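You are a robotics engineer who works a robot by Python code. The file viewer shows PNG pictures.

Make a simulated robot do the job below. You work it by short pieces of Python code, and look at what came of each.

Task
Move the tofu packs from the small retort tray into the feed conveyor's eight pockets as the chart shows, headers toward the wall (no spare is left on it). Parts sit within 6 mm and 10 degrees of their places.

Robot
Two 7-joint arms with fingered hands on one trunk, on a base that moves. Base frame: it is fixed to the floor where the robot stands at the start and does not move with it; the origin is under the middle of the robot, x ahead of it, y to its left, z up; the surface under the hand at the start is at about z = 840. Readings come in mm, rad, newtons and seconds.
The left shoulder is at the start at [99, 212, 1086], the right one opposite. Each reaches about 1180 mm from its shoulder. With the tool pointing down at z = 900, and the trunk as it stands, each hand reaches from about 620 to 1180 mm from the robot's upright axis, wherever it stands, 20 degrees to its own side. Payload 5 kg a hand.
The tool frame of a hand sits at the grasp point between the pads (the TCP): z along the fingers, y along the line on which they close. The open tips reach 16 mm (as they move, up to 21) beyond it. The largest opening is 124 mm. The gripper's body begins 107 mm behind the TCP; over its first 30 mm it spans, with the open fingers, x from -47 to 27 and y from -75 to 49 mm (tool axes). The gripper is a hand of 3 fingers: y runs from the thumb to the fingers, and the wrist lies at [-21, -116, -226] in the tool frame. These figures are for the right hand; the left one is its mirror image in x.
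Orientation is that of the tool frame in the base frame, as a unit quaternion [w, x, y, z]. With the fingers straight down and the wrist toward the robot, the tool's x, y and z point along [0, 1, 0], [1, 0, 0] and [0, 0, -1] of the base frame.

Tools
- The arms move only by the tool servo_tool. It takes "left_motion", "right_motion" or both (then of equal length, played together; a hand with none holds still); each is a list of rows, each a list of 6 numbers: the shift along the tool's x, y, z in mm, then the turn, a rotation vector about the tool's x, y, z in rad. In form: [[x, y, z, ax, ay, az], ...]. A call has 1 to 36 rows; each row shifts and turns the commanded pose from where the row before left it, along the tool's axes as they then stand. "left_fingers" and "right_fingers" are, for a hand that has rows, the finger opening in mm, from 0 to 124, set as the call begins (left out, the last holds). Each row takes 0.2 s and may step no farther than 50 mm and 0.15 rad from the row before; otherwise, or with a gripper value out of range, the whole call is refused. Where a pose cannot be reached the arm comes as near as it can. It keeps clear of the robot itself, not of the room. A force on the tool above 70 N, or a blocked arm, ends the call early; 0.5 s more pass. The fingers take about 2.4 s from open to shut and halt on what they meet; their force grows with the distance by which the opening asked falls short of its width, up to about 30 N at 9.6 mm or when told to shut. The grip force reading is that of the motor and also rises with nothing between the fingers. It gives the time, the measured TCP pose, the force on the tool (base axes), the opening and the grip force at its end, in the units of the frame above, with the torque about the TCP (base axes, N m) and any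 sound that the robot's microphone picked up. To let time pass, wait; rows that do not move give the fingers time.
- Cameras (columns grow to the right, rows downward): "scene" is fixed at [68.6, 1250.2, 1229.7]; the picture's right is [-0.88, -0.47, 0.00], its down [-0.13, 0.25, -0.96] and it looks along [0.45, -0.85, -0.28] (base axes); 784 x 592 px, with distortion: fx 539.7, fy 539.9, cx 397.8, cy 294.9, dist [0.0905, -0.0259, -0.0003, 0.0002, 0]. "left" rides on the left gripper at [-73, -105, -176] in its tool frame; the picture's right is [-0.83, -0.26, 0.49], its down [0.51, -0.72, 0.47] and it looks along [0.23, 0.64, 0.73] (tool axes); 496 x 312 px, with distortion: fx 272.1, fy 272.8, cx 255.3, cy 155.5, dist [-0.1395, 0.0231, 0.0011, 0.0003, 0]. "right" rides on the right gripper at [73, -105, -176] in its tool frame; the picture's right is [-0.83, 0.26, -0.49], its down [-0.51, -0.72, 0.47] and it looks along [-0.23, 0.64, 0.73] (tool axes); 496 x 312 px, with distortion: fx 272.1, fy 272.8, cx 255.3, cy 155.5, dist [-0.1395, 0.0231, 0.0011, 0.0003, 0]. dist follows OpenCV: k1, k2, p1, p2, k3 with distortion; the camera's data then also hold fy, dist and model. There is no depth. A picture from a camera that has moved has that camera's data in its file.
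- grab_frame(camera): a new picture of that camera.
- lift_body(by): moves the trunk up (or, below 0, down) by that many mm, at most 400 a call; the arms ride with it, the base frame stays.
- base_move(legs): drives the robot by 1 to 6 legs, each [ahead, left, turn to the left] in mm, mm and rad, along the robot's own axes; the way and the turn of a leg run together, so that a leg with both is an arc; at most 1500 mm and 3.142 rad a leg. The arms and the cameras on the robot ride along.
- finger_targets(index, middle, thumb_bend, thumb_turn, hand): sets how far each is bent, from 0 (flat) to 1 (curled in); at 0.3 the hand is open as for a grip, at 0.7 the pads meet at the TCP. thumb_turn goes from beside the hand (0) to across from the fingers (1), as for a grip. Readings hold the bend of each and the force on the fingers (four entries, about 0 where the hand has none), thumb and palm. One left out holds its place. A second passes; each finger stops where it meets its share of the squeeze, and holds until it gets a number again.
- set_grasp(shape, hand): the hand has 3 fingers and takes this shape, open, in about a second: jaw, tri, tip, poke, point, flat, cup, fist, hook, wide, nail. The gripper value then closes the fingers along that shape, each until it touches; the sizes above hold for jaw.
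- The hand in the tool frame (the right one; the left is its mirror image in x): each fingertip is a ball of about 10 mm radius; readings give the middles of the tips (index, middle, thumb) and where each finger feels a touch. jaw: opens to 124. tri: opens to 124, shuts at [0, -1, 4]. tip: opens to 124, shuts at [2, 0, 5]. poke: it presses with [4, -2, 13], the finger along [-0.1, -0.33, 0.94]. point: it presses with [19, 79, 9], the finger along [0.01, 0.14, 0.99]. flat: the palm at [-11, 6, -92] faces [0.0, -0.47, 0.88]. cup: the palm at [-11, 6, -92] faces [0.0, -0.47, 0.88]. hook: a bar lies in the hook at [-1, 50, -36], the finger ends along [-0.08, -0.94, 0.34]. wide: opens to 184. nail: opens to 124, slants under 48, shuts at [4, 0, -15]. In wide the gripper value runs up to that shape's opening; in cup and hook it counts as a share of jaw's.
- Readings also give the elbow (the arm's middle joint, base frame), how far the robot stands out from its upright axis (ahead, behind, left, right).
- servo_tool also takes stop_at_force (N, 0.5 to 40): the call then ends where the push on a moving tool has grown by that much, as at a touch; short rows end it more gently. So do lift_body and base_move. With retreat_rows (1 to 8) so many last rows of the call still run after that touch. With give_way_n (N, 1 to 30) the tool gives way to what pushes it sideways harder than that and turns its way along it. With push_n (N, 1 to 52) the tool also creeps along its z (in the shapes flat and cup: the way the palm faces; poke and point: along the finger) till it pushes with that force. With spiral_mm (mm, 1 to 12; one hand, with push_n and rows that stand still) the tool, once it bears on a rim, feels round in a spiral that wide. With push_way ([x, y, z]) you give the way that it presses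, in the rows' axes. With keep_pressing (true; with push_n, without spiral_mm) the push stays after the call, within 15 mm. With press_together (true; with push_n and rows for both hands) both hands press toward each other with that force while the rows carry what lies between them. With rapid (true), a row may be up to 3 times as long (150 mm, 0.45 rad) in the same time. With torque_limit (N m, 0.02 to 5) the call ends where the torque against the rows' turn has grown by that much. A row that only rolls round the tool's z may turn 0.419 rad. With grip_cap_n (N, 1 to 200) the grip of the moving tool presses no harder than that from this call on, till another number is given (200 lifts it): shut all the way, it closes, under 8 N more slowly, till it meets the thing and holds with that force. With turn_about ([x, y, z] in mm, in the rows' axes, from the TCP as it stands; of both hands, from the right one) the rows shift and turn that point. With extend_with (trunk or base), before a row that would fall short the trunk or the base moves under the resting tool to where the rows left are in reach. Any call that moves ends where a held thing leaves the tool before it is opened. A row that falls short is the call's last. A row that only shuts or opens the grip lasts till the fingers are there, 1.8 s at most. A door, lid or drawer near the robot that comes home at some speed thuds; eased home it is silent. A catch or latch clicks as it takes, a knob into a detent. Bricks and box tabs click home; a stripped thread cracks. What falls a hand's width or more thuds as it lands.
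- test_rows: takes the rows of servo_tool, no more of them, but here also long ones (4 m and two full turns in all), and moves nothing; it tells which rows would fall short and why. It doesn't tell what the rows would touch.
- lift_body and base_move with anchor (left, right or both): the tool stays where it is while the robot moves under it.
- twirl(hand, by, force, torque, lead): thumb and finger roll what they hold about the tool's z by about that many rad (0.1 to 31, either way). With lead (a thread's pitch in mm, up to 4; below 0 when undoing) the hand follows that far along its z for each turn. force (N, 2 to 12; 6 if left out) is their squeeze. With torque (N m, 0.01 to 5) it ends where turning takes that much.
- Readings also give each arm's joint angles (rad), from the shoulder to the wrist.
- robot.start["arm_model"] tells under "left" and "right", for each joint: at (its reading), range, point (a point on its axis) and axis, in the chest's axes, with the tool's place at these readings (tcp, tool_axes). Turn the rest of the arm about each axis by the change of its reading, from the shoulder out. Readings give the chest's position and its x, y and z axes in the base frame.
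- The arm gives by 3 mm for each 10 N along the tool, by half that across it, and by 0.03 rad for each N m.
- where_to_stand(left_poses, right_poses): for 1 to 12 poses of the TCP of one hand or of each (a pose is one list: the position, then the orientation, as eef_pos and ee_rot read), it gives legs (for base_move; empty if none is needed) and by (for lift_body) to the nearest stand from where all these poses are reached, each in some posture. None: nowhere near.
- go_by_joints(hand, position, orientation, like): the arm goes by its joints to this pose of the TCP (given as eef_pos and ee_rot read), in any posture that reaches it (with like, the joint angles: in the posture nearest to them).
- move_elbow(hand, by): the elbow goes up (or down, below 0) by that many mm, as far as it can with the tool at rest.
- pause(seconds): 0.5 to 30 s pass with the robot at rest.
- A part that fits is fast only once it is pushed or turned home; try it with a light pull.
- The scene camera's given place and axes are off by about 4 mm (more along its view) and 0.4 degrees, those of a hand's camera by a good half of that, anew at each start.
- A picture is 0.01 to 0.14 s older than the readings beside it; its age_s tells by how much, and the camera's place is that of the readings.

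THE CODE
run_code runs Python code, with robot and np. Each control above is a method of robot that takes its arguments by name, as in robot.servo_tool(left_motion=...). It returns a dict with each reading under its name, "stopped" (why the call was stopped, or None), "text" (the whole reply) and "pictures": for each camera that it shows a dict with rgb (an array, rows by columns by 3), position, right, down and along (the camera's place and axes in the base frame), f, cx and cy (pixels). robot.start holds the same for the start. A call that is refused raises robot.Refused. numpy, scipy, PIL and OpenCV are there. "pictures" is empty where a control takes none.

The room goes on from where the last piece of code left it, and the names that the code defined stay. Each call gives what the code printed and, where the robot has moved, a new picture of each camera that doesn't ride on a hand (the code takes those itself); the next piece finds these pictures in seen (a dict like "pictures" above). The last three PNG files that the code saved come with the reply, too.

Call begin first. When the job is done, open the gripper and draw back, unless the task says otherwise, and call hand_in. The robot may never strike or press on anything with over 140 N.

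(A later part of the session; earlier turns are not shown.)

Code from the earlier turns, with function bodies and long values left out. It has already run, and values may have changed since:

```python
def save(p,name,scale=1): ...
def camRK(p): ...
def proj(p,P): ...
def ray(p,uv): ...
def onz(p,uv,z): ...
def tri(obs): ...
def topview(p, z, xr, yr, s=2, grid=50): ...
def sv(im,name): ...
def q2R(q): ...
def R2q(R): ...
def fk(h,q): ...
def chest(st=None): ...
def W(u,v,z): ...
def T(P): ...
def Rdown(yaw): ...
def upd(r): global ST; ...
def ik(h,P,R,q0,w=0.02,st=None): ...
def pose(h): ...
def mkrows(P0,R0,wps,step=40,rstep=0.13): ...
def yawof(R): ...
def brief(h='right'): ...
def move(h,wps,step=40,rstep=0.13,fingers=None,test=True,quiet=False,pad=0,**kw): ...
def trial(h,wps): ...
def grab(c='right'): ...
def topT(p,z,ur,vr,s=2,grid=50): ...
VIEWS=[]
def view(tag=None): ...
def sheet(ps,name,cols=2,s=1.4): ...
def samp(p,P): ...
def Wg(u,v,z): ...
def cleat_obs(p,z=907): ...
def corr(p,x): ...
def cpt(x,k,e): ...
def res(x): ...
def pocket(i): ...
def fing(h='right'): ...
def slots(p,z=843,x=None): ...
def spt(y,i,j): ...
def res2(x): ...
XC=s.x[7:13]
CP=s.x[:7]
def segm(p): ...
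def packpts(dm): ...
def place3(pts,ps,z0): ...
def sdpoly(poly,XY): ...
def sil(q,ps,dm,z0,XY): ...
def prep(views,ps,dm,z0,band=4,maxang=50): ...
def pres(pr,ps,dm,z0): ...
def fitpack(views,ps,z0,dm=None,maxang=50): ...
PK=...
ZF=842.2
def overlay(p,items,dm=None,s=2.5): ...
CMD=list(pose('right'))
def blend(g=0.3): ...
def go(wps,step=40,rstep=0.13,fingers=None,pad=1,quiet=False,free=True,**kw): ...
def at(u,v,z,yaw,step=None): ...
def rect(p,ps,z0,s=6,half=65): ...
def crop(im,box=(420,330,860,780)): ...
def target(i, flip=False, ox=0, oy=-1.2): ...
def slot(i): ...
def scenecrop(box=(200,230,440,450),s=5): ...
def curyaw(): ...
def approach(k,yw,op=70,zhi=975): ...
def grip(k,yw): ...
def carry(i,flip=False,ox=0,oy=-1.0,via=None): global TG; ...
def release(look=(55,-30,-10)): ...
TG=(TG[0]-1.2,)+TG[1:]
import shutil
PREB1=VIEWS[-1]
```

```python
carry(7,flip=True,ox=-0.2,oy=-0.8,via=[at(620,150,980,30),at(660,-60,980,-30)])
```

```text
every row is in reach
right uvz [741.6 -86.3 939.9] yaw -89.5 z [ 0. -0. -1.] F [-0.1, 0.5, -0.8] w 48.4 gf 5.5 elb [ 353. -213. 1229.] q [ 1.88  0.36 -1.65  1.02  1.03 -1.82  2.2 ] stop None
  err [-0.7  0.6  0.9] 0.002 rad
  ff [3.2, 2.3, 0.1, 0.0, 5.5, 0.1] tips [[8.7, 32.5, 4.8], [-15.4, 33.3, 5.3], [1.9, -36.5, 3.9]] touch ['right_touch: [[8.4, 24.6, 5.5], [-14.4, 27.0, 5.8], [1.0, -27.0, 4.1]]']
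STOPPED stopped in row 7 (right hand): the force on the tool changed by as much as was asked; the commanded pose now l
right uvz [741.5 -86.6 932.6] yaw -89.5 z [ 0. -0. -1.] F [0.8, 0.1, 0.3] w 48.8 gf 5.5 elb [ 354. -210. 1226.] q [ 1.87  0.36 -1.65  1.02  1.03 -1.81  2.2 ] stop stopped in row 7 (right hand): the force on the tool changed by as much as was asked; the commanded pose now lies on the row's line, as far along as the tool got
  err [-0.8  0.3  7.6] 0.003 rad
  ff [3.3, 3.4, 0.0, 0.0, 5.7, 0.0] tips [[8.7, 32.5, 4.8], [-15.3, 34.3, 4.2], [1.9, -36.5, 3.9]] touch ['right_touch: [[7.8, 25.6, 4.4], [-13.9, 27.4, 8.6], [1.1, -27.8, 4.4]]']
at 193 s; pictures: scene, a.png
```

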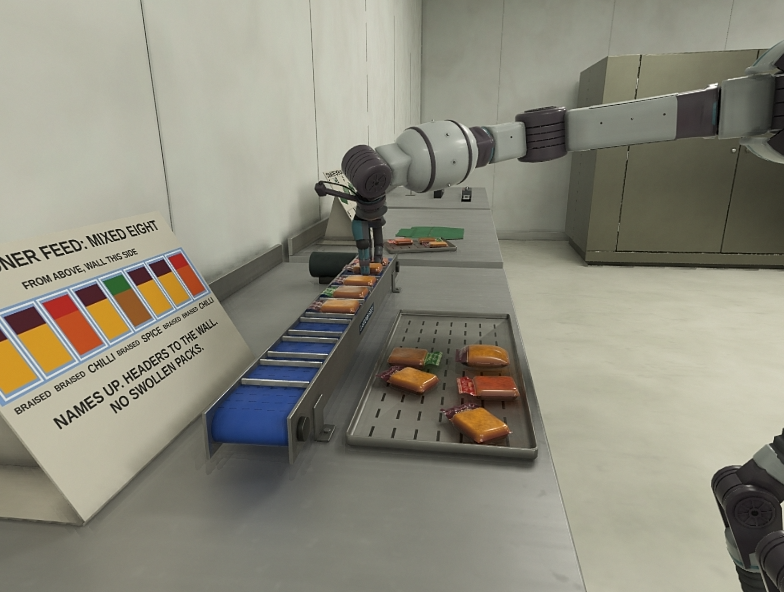

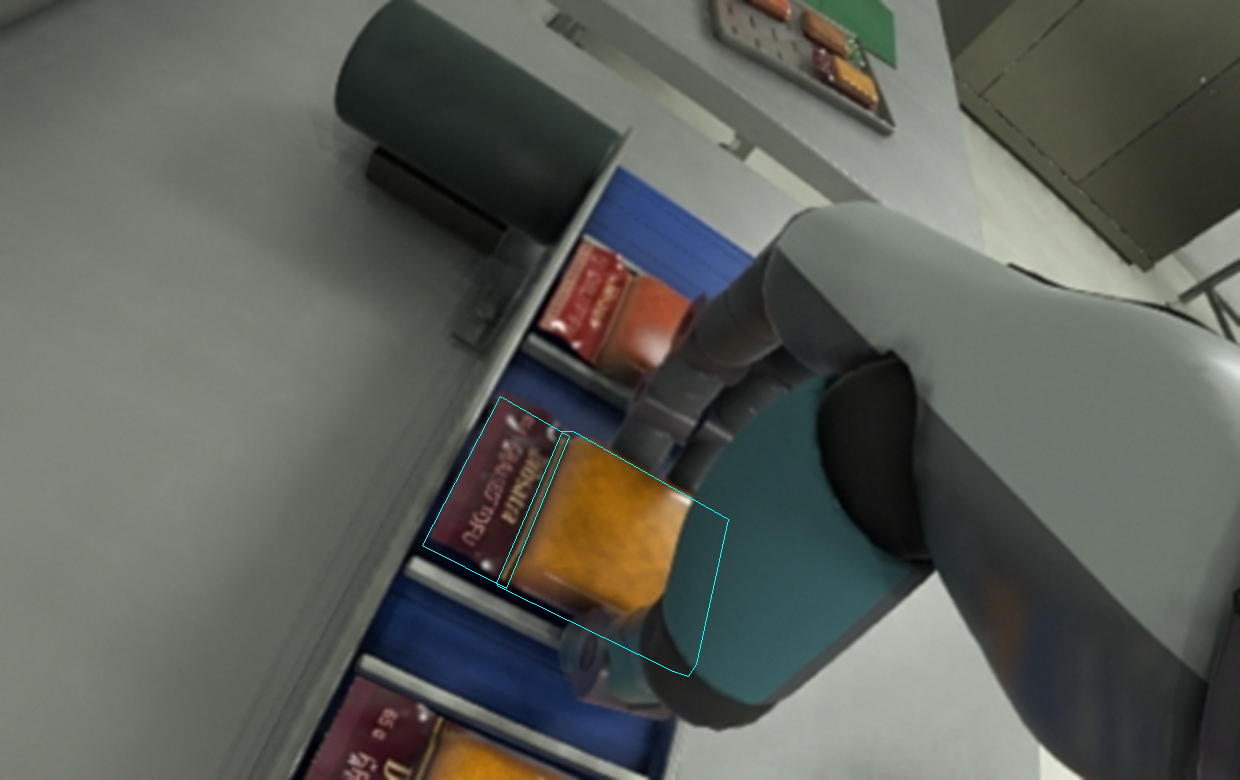

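```python
release(look=(-55,30,10));
```

```text
ff [0.1, 0.0, 0.0, 0.0, 0.0, 0.1] tips [[8.0, 43.2, 4.5], [-14.6, 43.5, 4.7], [-0.6, -45.3, 4.2]] touch []
right uvz [685.8 -56.3 983.9] yaw -79.6 z [-0.  0. -1.] F [0.0, -0.7, 0.4] w 67.7 gf 0.2 elb [ 338. -262. 1259.] q [ 1.94  0.47 -1.66  1.34  1.06 -1.87  2.22] stop None
  err [-1.5  0.7 -1.1] 0.006 rad
at 199 s; pictures: scene, b.png, c.png
```

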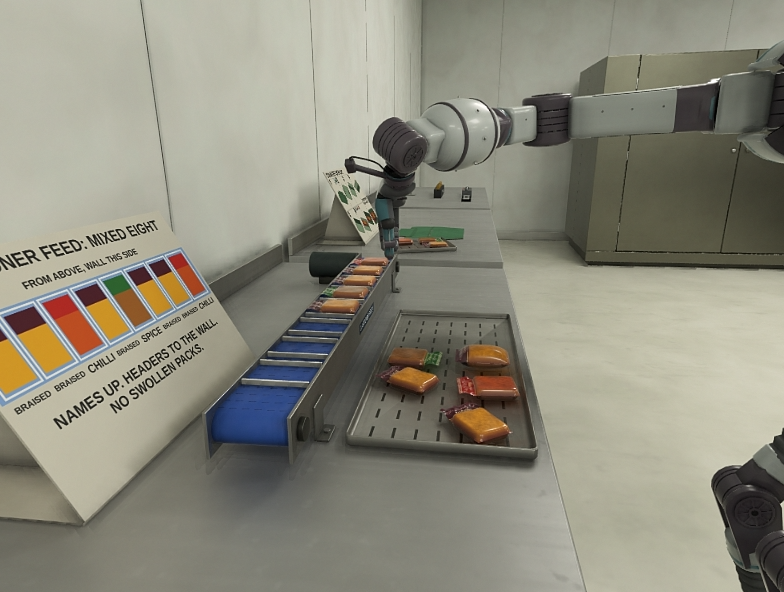

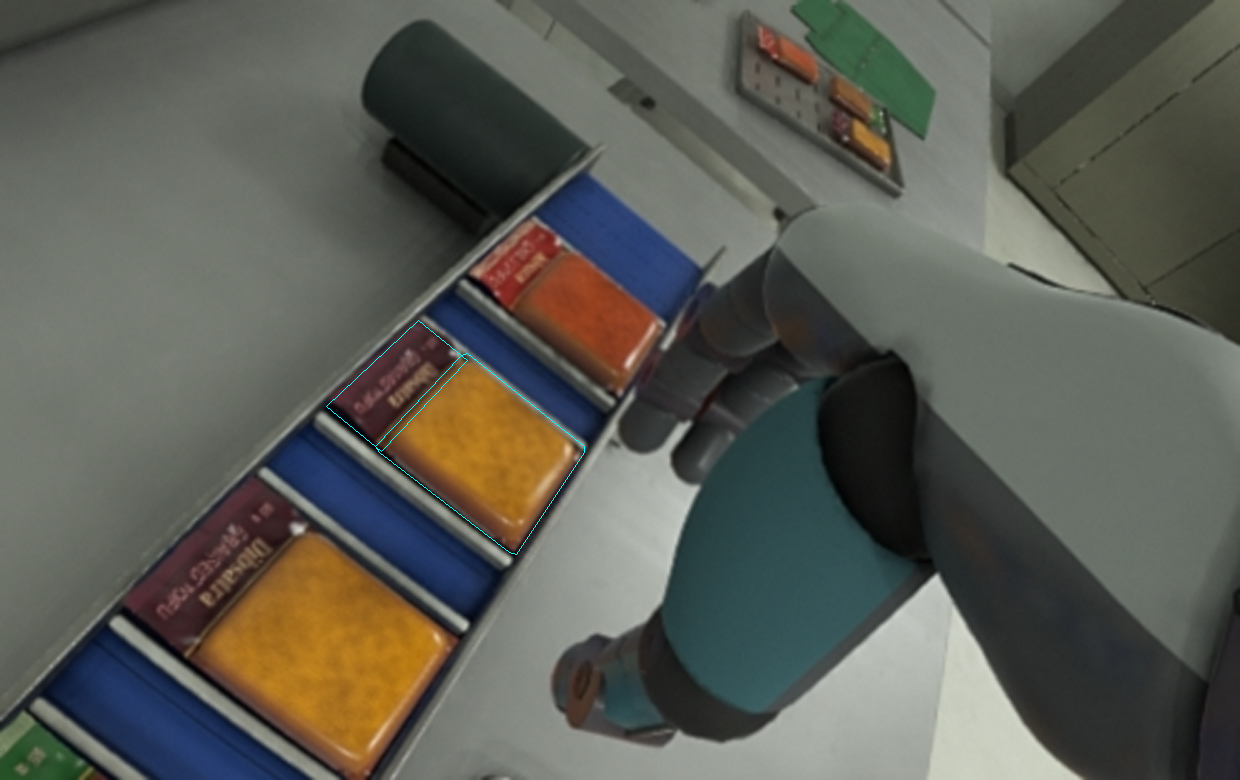

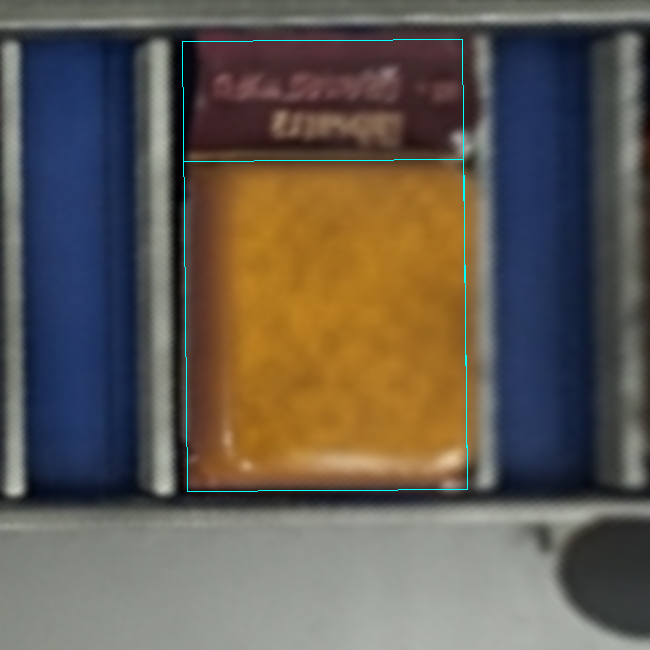

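```python
go([at(600,20,1000,0),at(600,80,1000,60)],quiet=True)
move('left',[(W(330,640,1340),Rdown(0))])
r=upd(robot.base_move(legs=[[0,250,0]])); print(r['stopped'],r['robot x, y, heading']); brief()
CMD[0],CMD[1]=pose('right')
go([at(600,320,975,60)],pad=2); n1=view('n1')
ob=cleat_obs(corr(n1,XC),916.3); print([(k,e,np.round(np.array(w)-T(cpt(CP,k,e))[:2],1)) for k,e,_,w in ob])
go([at(540,330,950,75)],pad=2); n2=view('n2')
for k in ['B2','B4']:
    print(k,PK[k],fitpack([n1,n2,PREB1],PK[k],ZF))
sv(np.vstack([np.hstack([rect(p,PK[k],ZF,4) for k in ['C1','B2','B4']]) for p in (n1,n2)]),'a.png')
```

```text
left uvz [ 330.5  639.7 1341.3] yaw -0.0 z [-0.    0.01 -1.  ] F [0.4, -0.8, -0.4] w 123.4 gf 0.1 elb [ -70.  825. 1270.] q [ 0.68  1.5   0.52  2.07  1.57 -1.73  0.46] stop None
  err 1.4 mm 0.006 rad
None [-286.0, 305.8, 0.345]
right uvz [ 602.   328.6 1001.5] yaw 59.7 z [ 0. -0. -1.] F [0.2, -0.2, -0.3] w 67.7 gf 0.0 elb [ 278. -120. 1275.] q [ 2.    0.72 -1.7   1.68  1.64 -0.81 -0.12] stop None
right uvz [599.6 321.3 975. ] yaw 60.1 z [ 0. -0. -1.] F [-0.2, 0.6, 0.3] w 67.7 gf 0.0 elb [ 274. -120. 1262.] q [ 1.96  0.74 -1.7   1.67  1.63 -0.79 -0.15] stop None
  err [-0.4  1.3  0. ] 0.003 rad
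[(5, 1, array([-0.9, -2.4]))]
right uvz [540.1 330.5 952.1] yaw 75.2 z [-0. -0. -1.] F [0.0, -0.5, -0.4] w 67.7 gf 0.2 elb [ 264. -132. 1244.] q [ 1.9   0.76 -1.67  1.75  1.74 -0.82 -0.43] stop None
  err [0.1 0.5 2.1] 0.005 rad
B2 [581.67 356.53 -26.93] (array([581.08, 355.05, -27.18]), 1, np.float64(0.19935986752647647))
B4 [476.81 482.44 -53.31] (array([477.67, 482.43, -53.07]), 3, np.float64(0.28747520414711725))
at 210 s; pictures: scene, a.png
```

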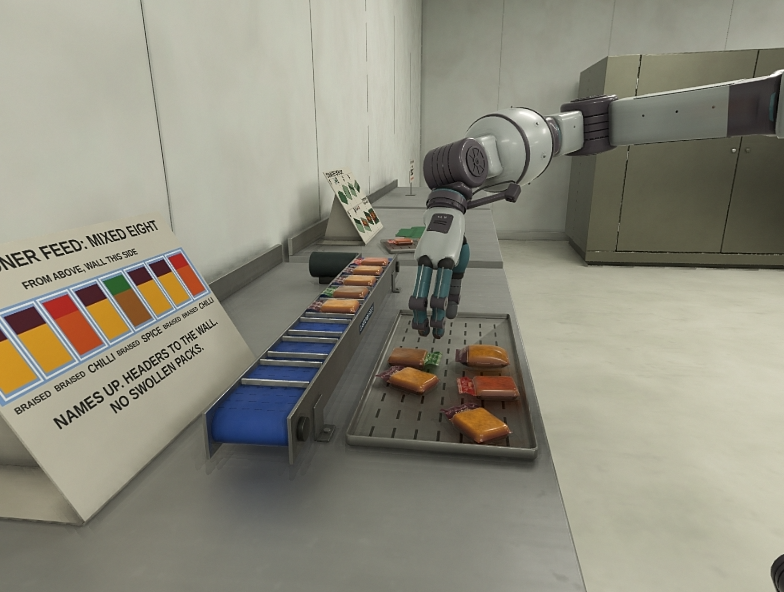

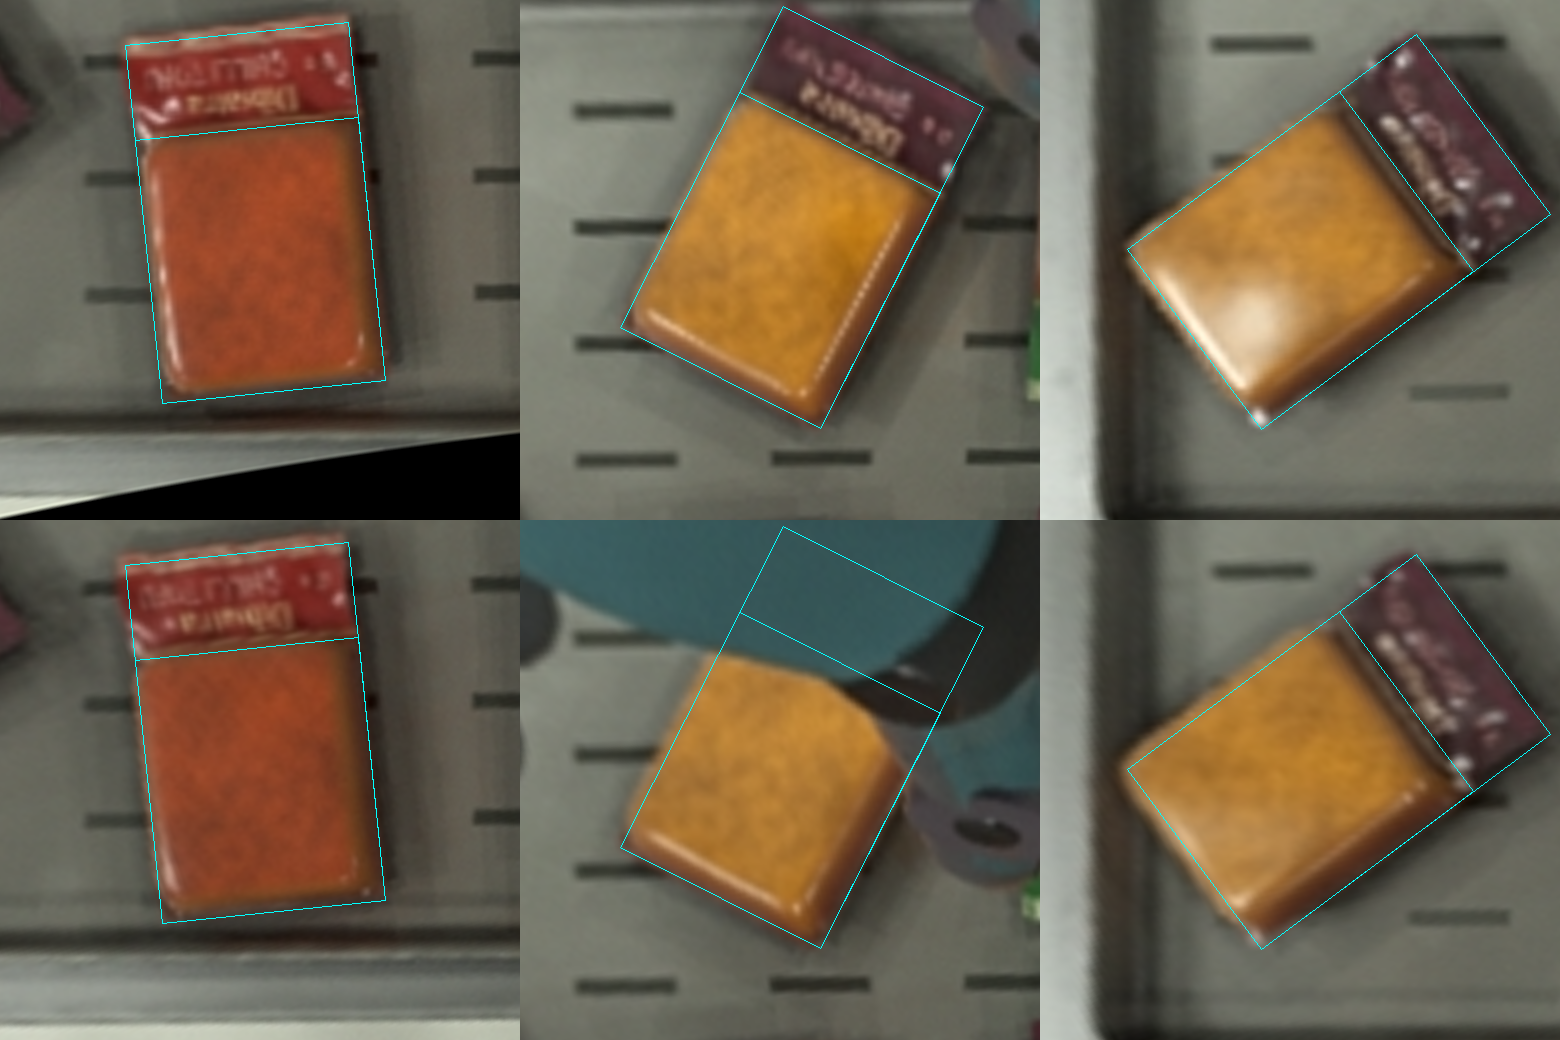

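```python
PK['C1']=np.array([454.,363,6.]); PK['B2']=np.array([581.5,356,-27.]); PK['B4']=np.array([477.2,482.4,-53.2])
for i in (1,2,3):
    u,v,yw=target(i); print(i,trial('right',[at(u,v,970,yw),at(u,v,930,yw)]).split('\n')[0])
approach('C1',96,66,zhi=955);
shutil.copy('a.png','b.png')
print(grip('C1',96))
```

```text
1 every row is in reach
2 every row is in reach
3 every row is in reach
every row is in reach
right uvz [453.1 362.6 884.1] yaw 95.9 z [-0. -0. -1.] F [0.2, 0.4, -0.1] w 66.7 gf 0.1 elb [ 264. -122. 1205.] q [ 1.78  0.74 -1.68  1.83  1.8  -0.86 -0.76] stop None
  err [-0.9 -0.4  0.1] 0.004 rad
  ff [0.0, 0.0, 0.0, 0.0, 0.0, 0.0] tips [[8.0, 43.2, 4.5], [-15.4, 43.6, 5.1], [-0.5, -44.2, 4.0]] touch []
STOPPED stopped in row 7 (right hand): the force on the tool changed by as much as was asked; the commanded pose now l
right uvz [454.  362.6 860.7] yaw 95.9 z [ 0.  0. -1.] F [1.0, 0.2, 0.5] w 66.7 gf 0.0 elb [ 266. -118. 1190.] q [ 1.76  0.73 -1.7   1.8   1.79 -0.83 -0.78] stop stopped in row 7 (right hand): the force on the tool changed by as much as was asked; the commanded pose now lies on the row's line, as far along as the tool got
  err [-0.  -0.4  5.7] 0.002 rad
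  ff [0.0, 0.7, 0.0, 0.0, 0.1, 0.1] tips [[8.0, 41.0, 5.3], [-14.9, 42.7, 4.1], [-0.5, -44.2, 4.0]] touch ['right_touch: [-, [-9.6, 41.6, 15.5], -]']
right uvz [453.8 362.7 860.9] yaw 95.9 z [-0. -0. -1.] F [0.0, 0.4, 0.5] w 48.0 gf 5.9 elb [ 266. -118. 1190.] q [ 1.76  0.73 -1.7   1.8   1.79 -0.83 -0.78] stop None
  err [-0.2 -0.3 -0.1] 0.004 rad
  ff [4.2, 2.2, 0.1, 0.1, 5.9, 0.1] tips [[9.4, 32.2, 5.0], [-16.1, 33.1, 4.5], [0.2, -37.6, 2.2]] touch ['right_touch: [[8.7, 26.2, 5.6], [-16.1, 25.0, 4.7], [-0.3, -27.8, 3.6]]']
right uvz [454.6 363.  884.2] yaw 95.9 z [-0. -0. -1.] F [-0.3, -0.5, -0.6] w 48.3 gf 5.6 elb [ 263. -124. 1204.] q [ 1.78  0.74 -1.68  1.82  1.8  -0.86 -0.76] stop None
  err [ 0.6  0.  -1.5] 0.003 rad
  ff [3.7, 2.2, 0.0, 0.0, 6.0, 0.0] tips [[9.4, 32.2, 5.0], [-16.1, 33.1, 4.5], [0.2, -37.6, 2.2]] touch ['right_touch: [[8.1, 24.9, 4.4], [-16.3, 24.6, 4.3], [0.9, -27.8, 3.2]]']
True
at 220 s; pictures: scene, b.png, a.png
```

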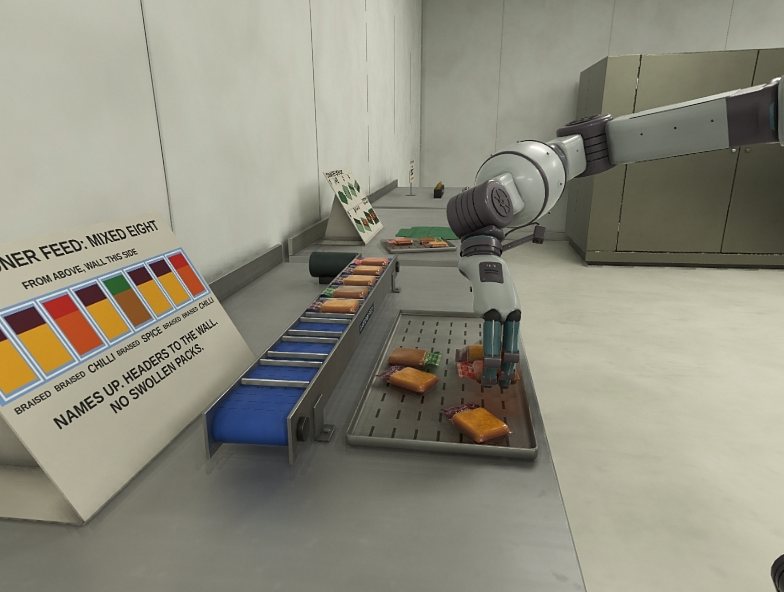

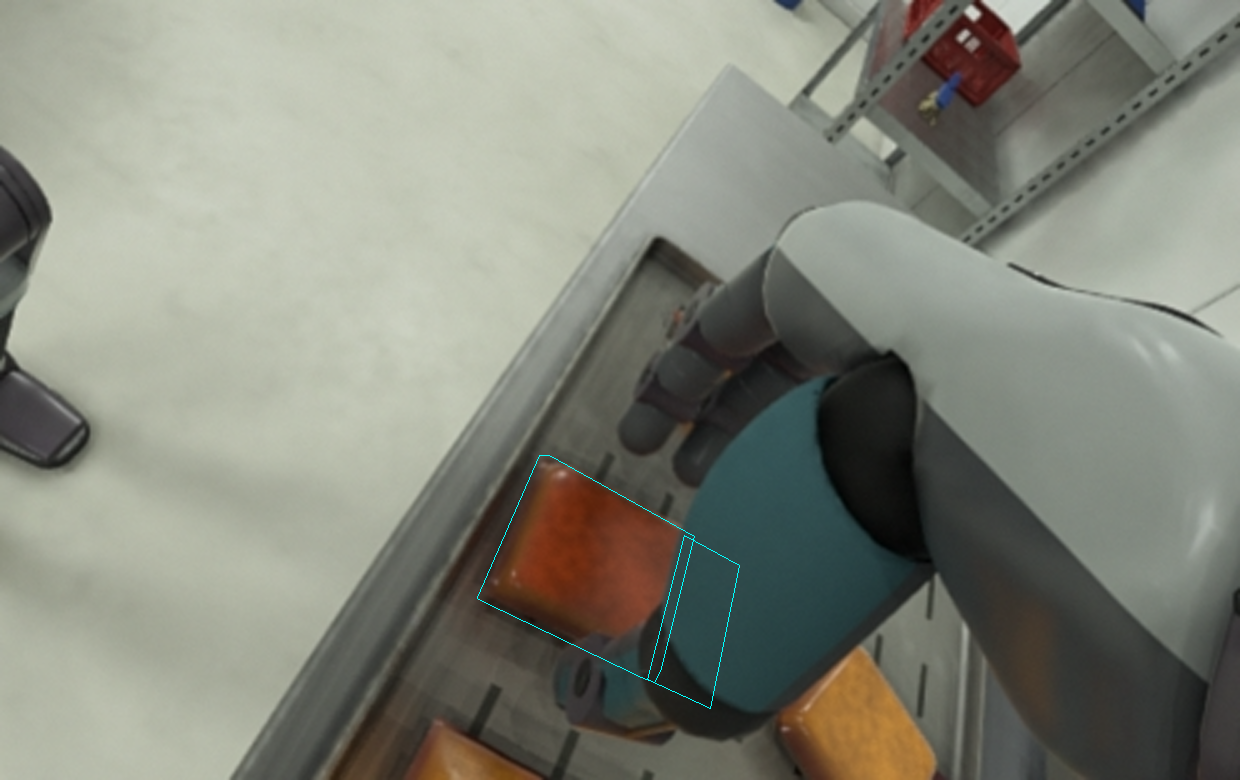

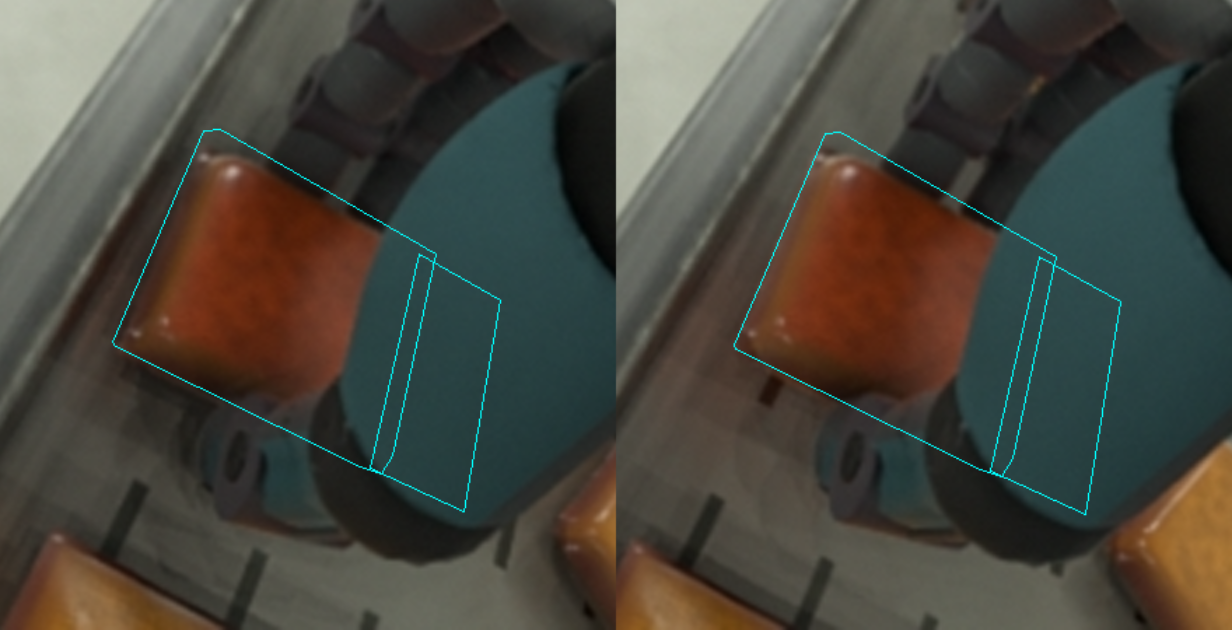

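```python
carry(3,ox=0.3,oy=-1.3)
```

```text
every row is in reach
right uvz [737.3 294.4 940.3] yaw 90.6 z [-0.  0. -1.] F [0.2, -0.1, -1.0] w 46.9 gf 6.1 elb [ 348.   30. 1210.] q [ 1.82  0.38 -1.5   0.81  2.08 -1.25 -1.28] stop None
  err [-1.2 -0.9  1.3] 0.004 rad
  ff [3.8, 1.9, 0.0, 0.0, 5.7, 0.0] tips [[9.4, 32.2, 5.0], [-16.1, 33.1, 4.5], [-0.1, -36.5, 4.5]] touch ['right_touch: [[9.2, 24.2, 5.0], [-15.8, 25.9, 4.7], [1.5, -27.4, 4.1]]']
STOPPED stopped in row 7 (right hand): the force on the tool changed by as much as was asked; the commanded pose now l
right uvz [738.1 294.7 934.6] yaw 90.6 z [-0.  0. -1.] F [0.1, 0.0, 1.1] w 47.2 gf 5.5 elb [ 346.   29. 1204.] q [ 1.81  0.38 -1.49  0.8   2.07 -1.25 -1.29] stop stopped in row 7 (right hand): the force on the tool changed by as much as was asked; the commanded pose now lies on the row's line, as far along as the tool got
  err [-0.3 -0.6  9.6] 0.004 rad
  ff [3.2, 3.4, 0.0, 0.1, 5.5, 0.0] tips [[9.4, 32.2, 5.0], [-16.1, 33.1, 4.5], [-0.1, -36.5, 4.5]] touch ['right_touch: [[7.5, 24.0, 5.2], [-14.0, 26.5, 9.1], [0.4, -28.0, 4.5]]']
at 230 s; pictures: scene, a.png
```

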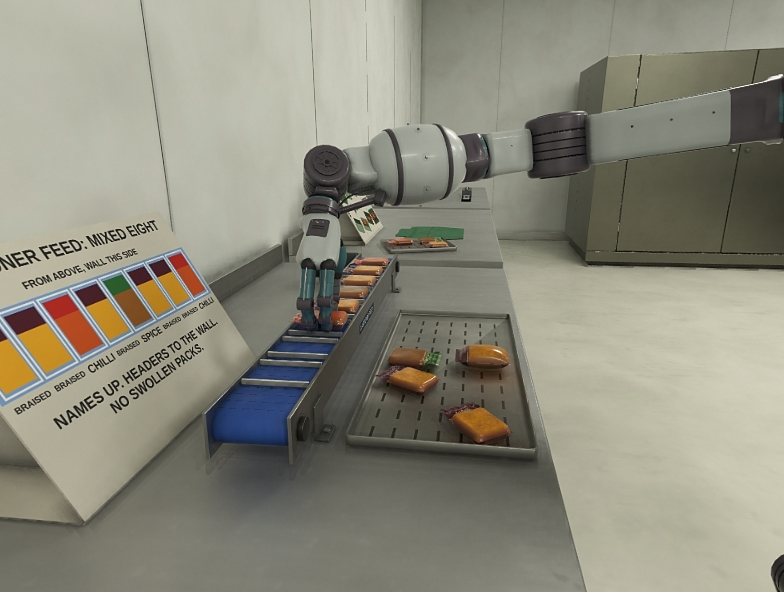

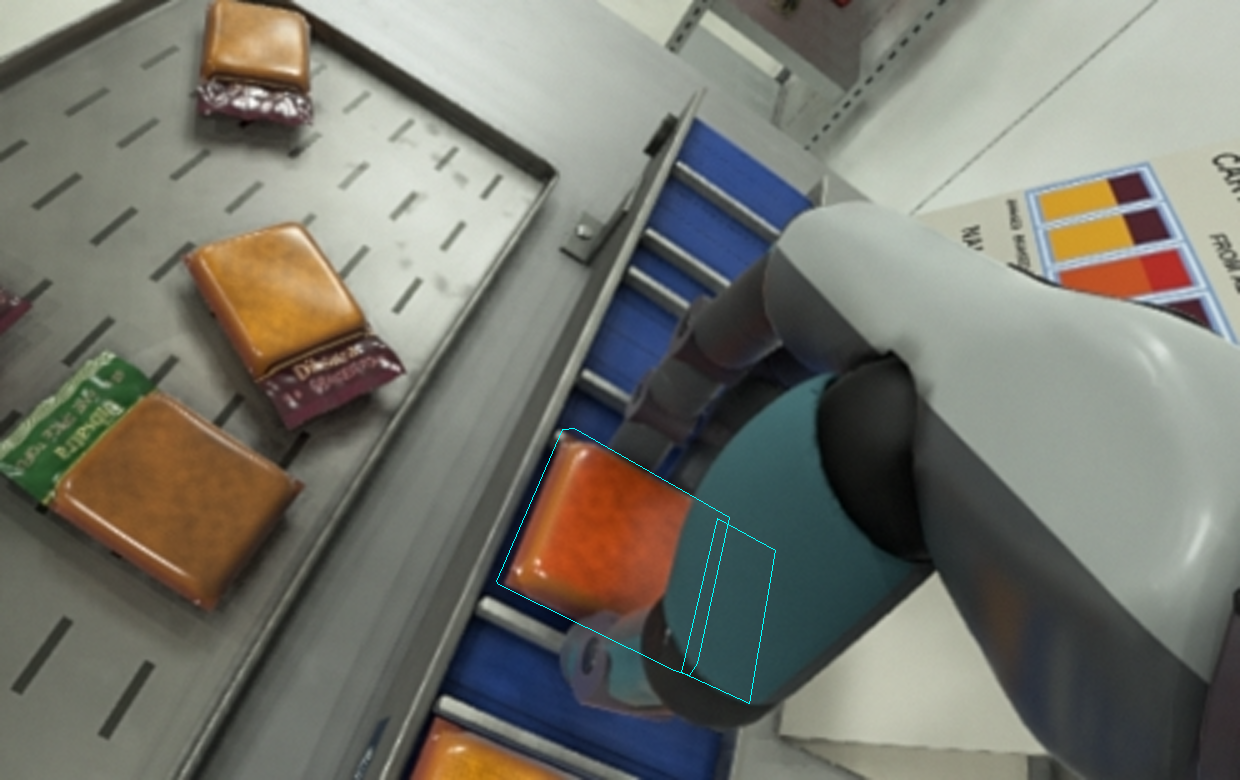

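```python
TG=(TG[0]-0.5,)+TG[1:]
release(look=(45,-30,-10));
```

```text
ff [0.0, 0.0, 0.1, 0.0, 0.0, 0.0] tips [[9.4, 42.2, 5.2], [-15.5, 43.9, 5.4], [0.2, -45.3, 3.9]] touch []
right uvz [781.  266.7 985.2] yaw 80.8 z [ 0.    0.01 -1.  ] F [-0.5, 0.8, -0.7] w 67.7 gf 0.0 elb [ 355.   41. 1228.] q [ 1.86  0.35 -1.45  0.68  2.04 -1.26 -1.2 ] stop None
  err [-1.9  1.3  0.2] 0.007 rad
at 234 s; pictures: scene, b.png, c.png
```

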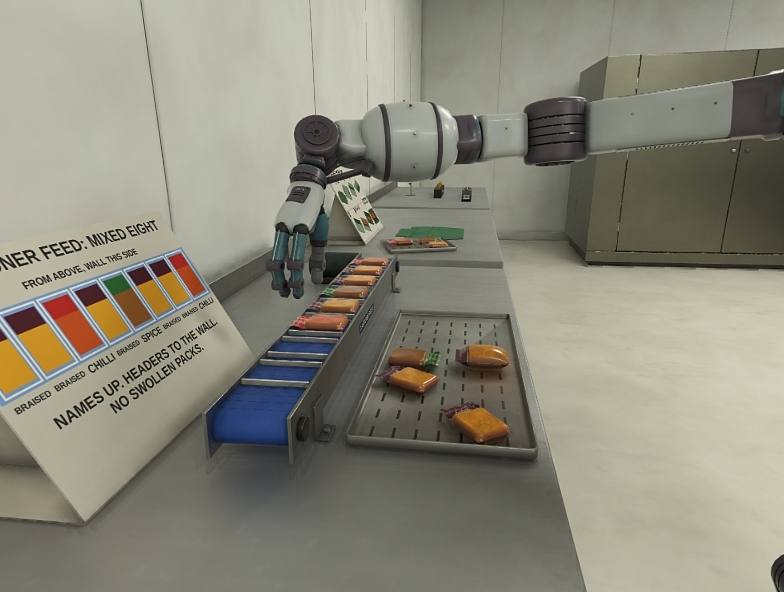

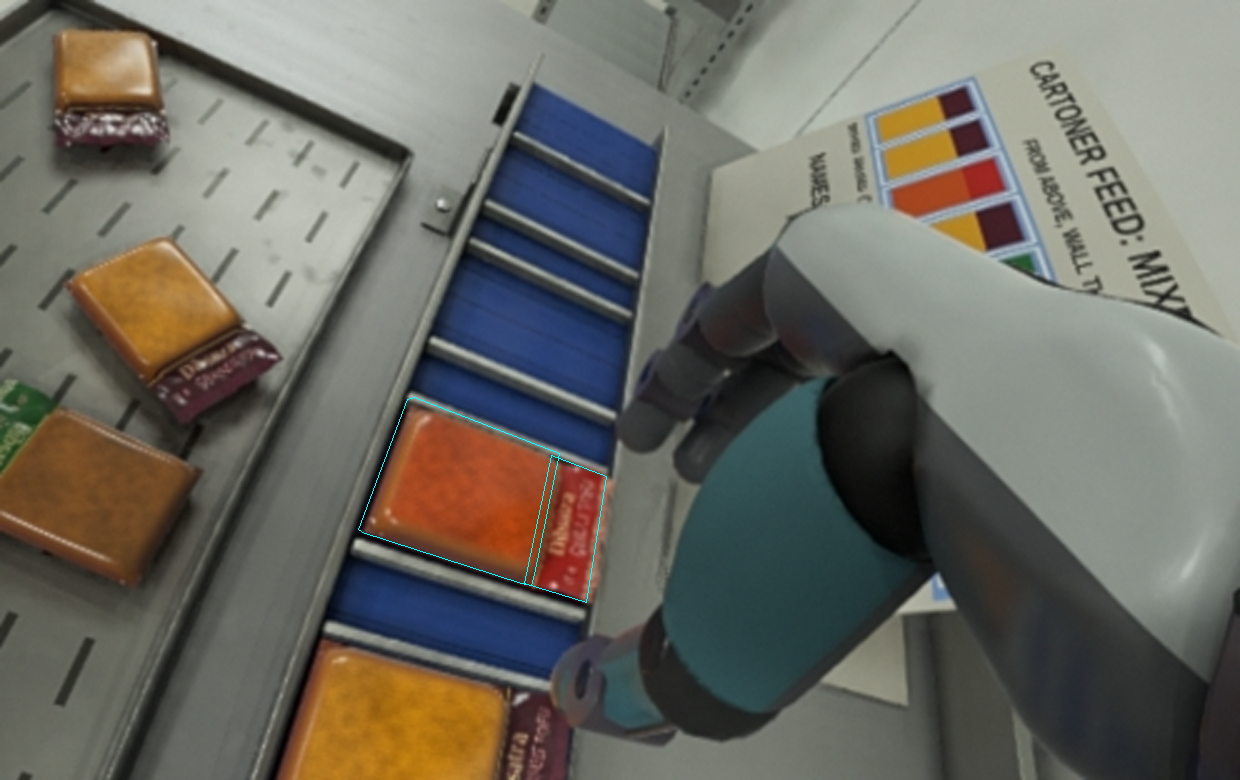

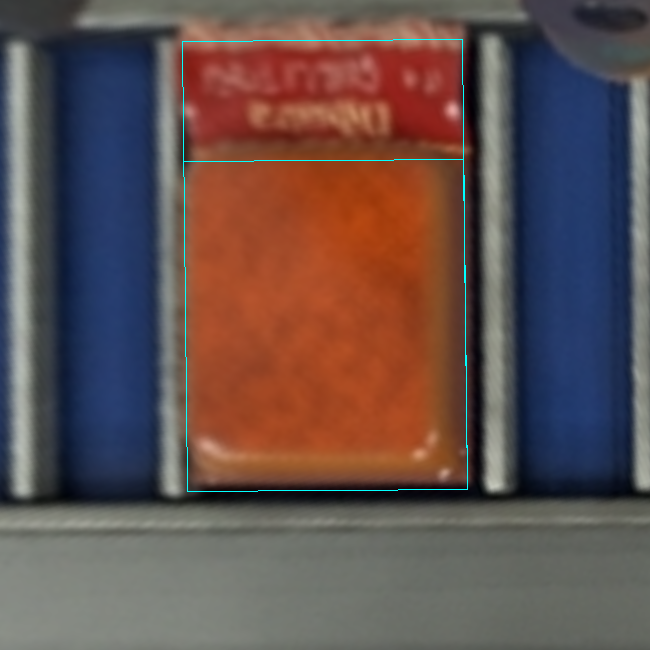

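```python
approach('B2',63,66);
shutil.copy('a.png','b.png')
print(grip('B2',63))
```

```text
every row is in reach
right uvz [581.6 355.4 884.1] yaw 63.3 z [ 0.  0. -1.] F [-0.8, 0.7, 0.1] w 67.7 gf 0.0 elb [ 288.  -96. 1225.] q [ 1.87  0.67 -1.77  1.65  1.55 -0.67 -0.16] stop None
  err [ 0.1 -0.6  0.1] 0.006 rad
  ff [0.1, 0.0, 0.1, 0.1, 0.0, 0.1] tips [[8.3, 41.4, 4.7], [-16.2, 43.1, 5.7], [0.0, -44.6, 3.8]] touch []
STOPPED stopped in row 7 (right hand): the force on the tool changed by as much as was asked; the commanded pose now l
right uvz [579.4 355.3 860.5] yaw 62.8 z [ 0.  0. -1.] F [0.9, 0.8, 0.4] w 64.8 gf 0.1 elb [ 288.  -94. 1214.] q [ 1.84  0.66 -1.78  1.63  1.53 -0.64 -0.15] stop stopped in row 7 (right hand): the force on the tool changed by as much as was asked; the commanded pose now lies on the row's line, as far along as the tool got
  err [-2.1 -0.7  5.5] 0.004 rad
  ff [0.0, 0.2, 0.0, 0.0, 0.0, 0.0] tips [[8.3, 41.4, 4.7], [-16.2, 43.1, 5.7], [0.2, -43.1, 3.4]] touch []
right uvz [579.5 355.6 860.6] yaw 62.8 z [ 0.  0. -1.] F [-0.1, -0.3, 0.9] w 48.6 gf 6.0 elb [ 290.  -93. 1217.] q [ 1.84  0.66 -1.78  1.63  1.53 -0.64 -0.15] stop None
  err [-2.  -0.4 -0.3] 0.004 rad
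  ff [3.9, 2.2, 0.0, 0.1, 5.4, 0.0] tips [[8.5, 33.2, 5.0], [-17.0, 34.0, 4.6], [-0.5, -35.9, 2.3]] touch ['right_touch: [[8.8, 27.2, 7.0], [-16.7, 25.8, 5.4], [0.7, -27.6, 2.9]]']
right uvz [580.8 357.2 885. ] yaw 62.8 z [ 0. -0. -1.] F [0.1, -0.2, -1.8] w 49.1 gf 5.8 elb [ 289.  -98. 1226.] q [ 1.86  0.67 -1.76  1.66  1.54 -0.67 -0.14] stop None
  err [-0.7  1.2 -0.6] 0.004 rad
  ff [3.7, 1.8, 0.0, 0.1, 5.6, 0.1] tips [[8.5, 33.2, 5.0], [-17.0, 34.0, 4.6], [-0.5, -35.9, 2.3]] touch ['right_touch: [[8.8, 26.1, 5.6], [-15.7, 26.2, 6.1], [0.0, -26.8, 3.5]]']
True
at 244 s; pictures: scene, b.png, a.png
```

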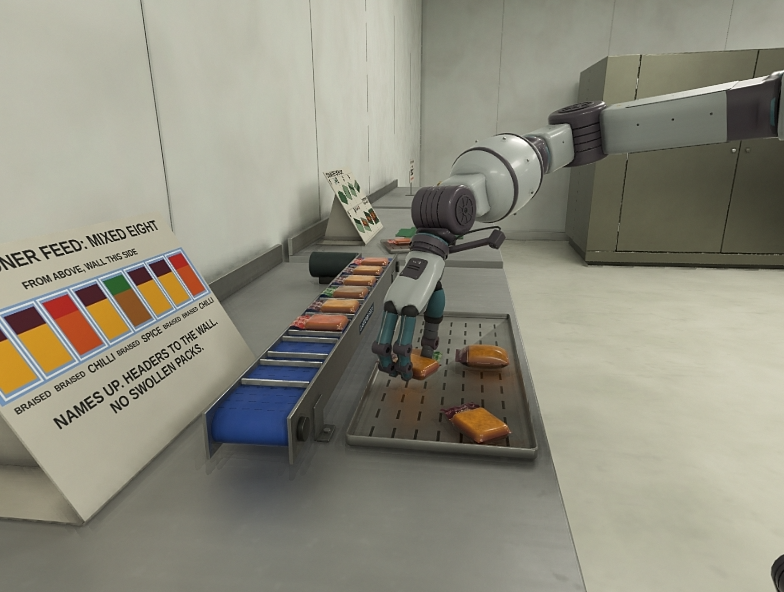

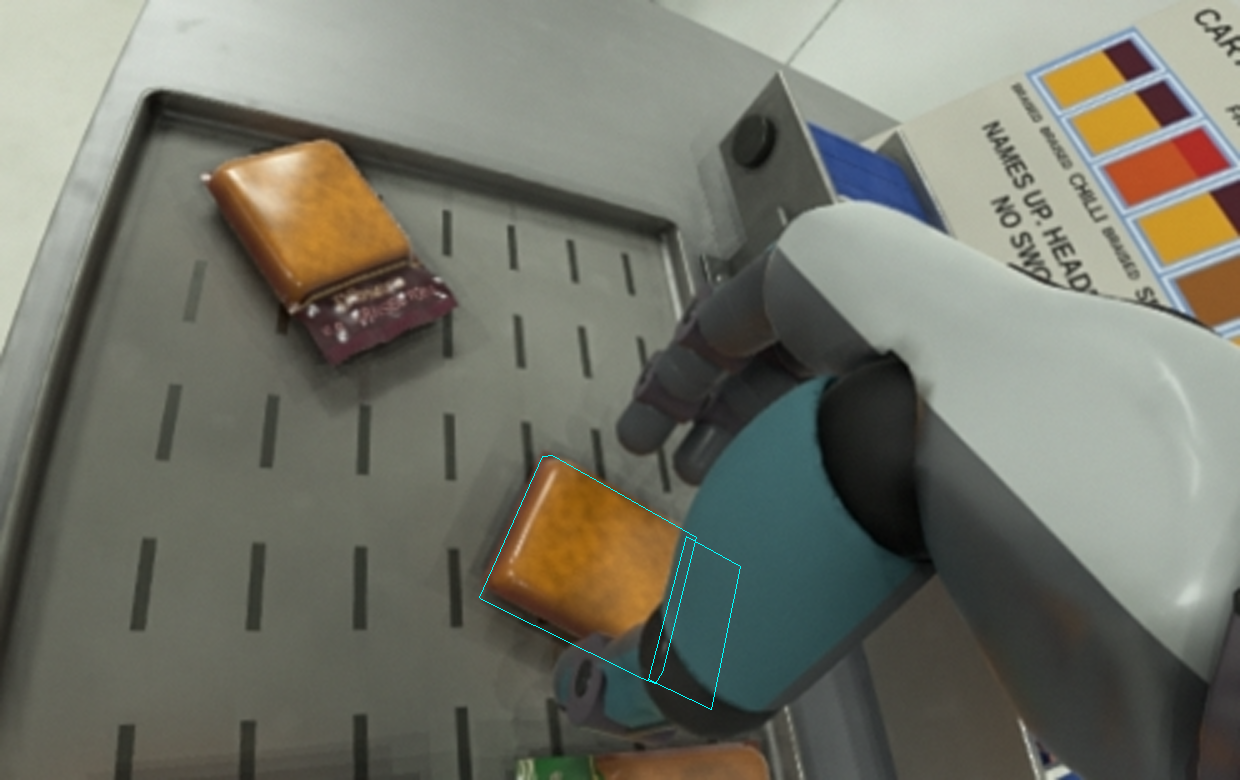

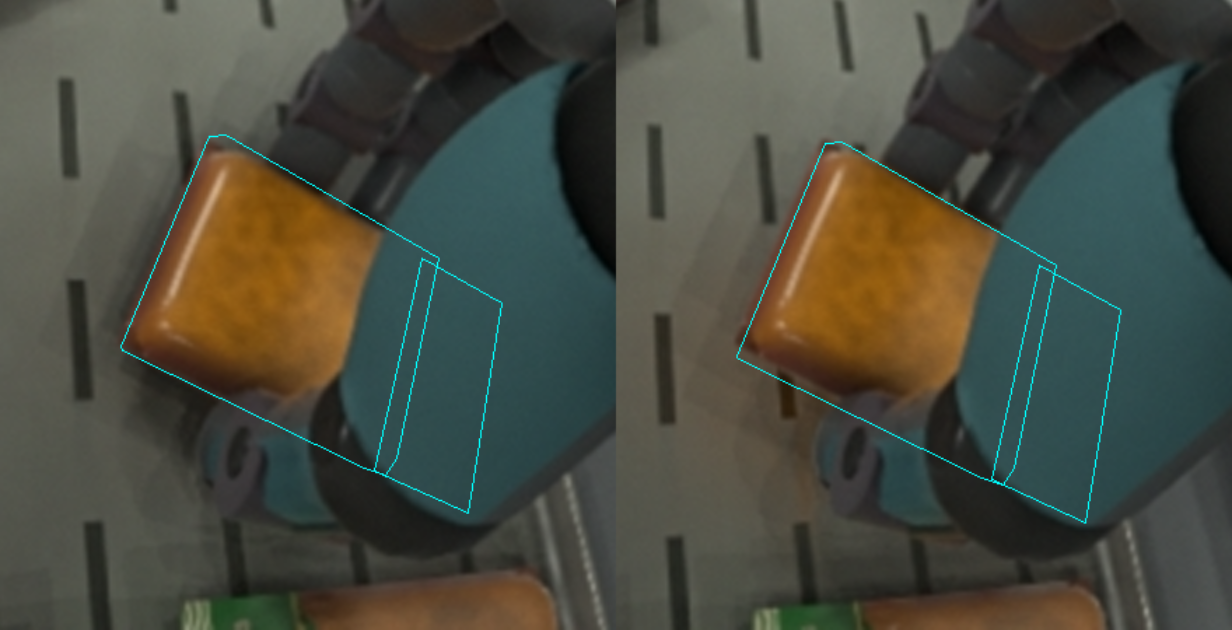

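```python
carry(2,ox=-1.0,oy=-0.6)
```

```text
every row is in reach
right uvz [734.4 390.7 966.6] yaw 90.5 z [-0.  0. -1.] F [0.6, -0.3, -1.6] w 49.1 gf 6.2 elb [ 363.   80. 1220.] q [ 1.85  0.28 -1.5   0.82  2.04 -1.21 -1.16] stop None
  err [-1.7  1.  -3.4] 0.002 rad
right uvz [737.5 389.1 939.4] yaw 90.5 z [-0.  0. -1.] F [0.3, 0.3, 0.1] w 49.1 gf 6.4 elb [ 363.   81. 1206.] q [ 1.82  0.26 -1.49  0.79  2.03 -1.2  -1.19] stop None
  err [ 1.3 -0.5  0.4] 0.002 rad
  ff [3.7, 1.7, 0.1, 0.1, 5.4, 0.0] tips [[8.5, 33.2, 5.0], [-17.0, 34.0, 4.6], [-0.5, -35.9, 2.3]] touch ['right_touch: [[9.3, 25.6, 5.0], [-15.5, 26.2, 4.7], [0.3, -26.3, 3.0]]']
STOPPED stopped in row 7 (right hand): the force on the tool changed by as much as was asked; the commanded pose now l
right uvz [736.2 388.4 933.7] yaw 90.5 z [-0.  0. -1.] F [0.1, 0.2, 1.3] w 49.1 gf 5.8 elb [ 361.   87. 1206.] q [ 1.82  0.26 -1.5   0.78  2.04 -1.19 -1.21] stop stopped in row 7 (right hand): the force on the tool changed by as much as was asked; the commanded pose now lies on the row's line, as far along as the tool got
  err [ 0.  -1.2  8.7] 0.002 rad
  ff [3.6, 3.7, 0.1, 0.0, 5.7, 0.0] tips [[8.5, 33.2, 5.0], [-17.0, 34.0, 4.6], [-0.5, -35.9, 2.3]] touch ['right_touch: [[9.4, 26.4, 5.3], [-12.7, 27.8, 9.2], [0.6, -26.8, 3.4]]']
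at 251 s; pictures: scene, a.png
```

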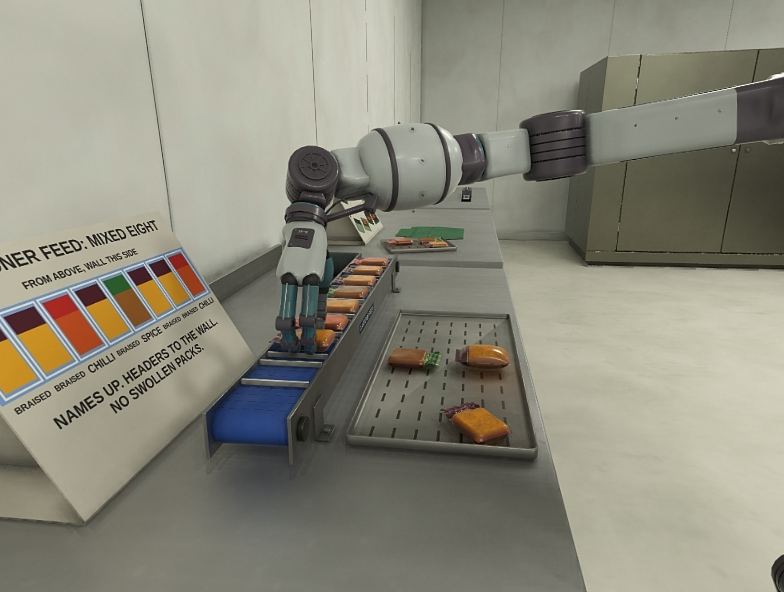

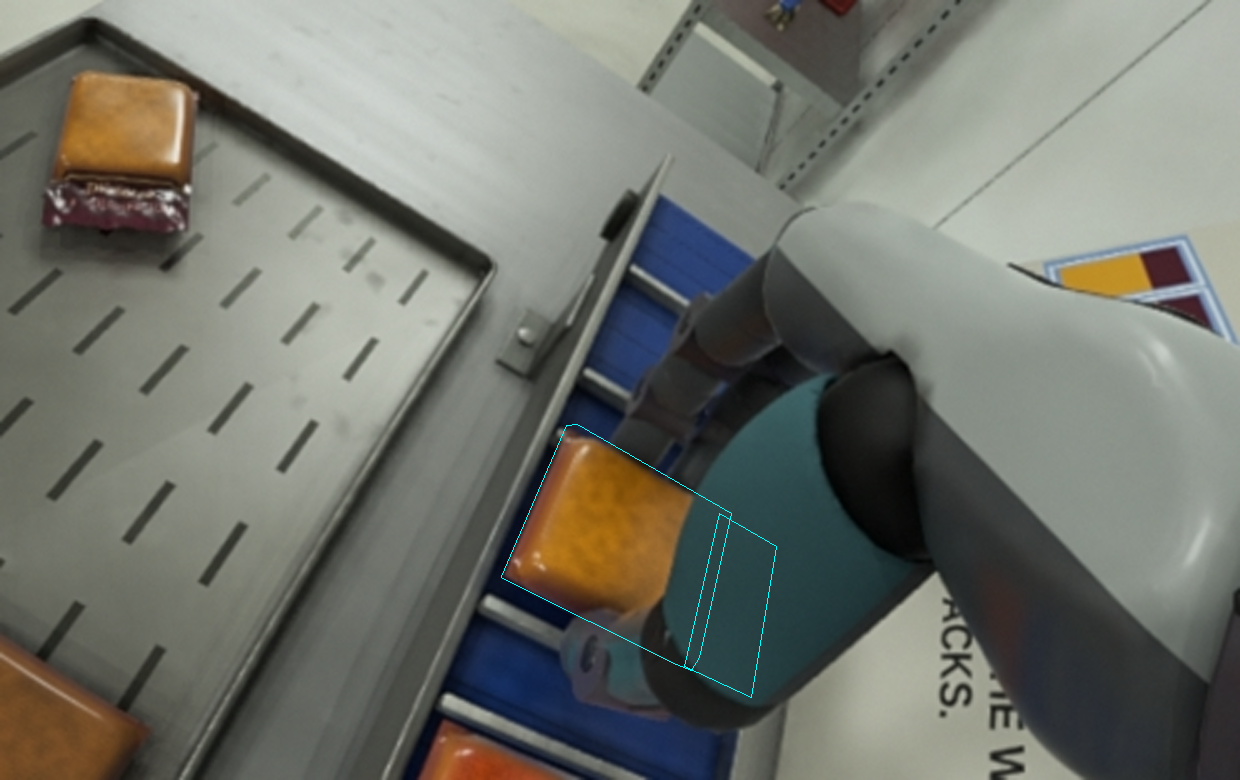

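```python
TG=(TG[0]-0.5,)+TG[1:]
release(look=(45,-30,-10));
```

```text
ff [0.0, 0.0, 0.0, 0.0, 0.0, 0.1] tips [[7.8, 43.0, 5.1], [-15.8, 42.6, 5.6], [-0.6, -45.3, 3.7]] touch []
right uvz [780.5 358.6 985.2] yaw 80.9 z [-0.01  0.   -1.  ] F [0.0, 0.9, -0.9] w 65.0 gf 0.1 elb [ 364.   98. 1232.] q [ 1.87  0.24 -1.46  0.65  2.01 -1.21 -1.12] stop None
  err [-0.1 -1.1  0.2] 0.008 rad
at 256 s; pictures: scene, b.png, c.png
```

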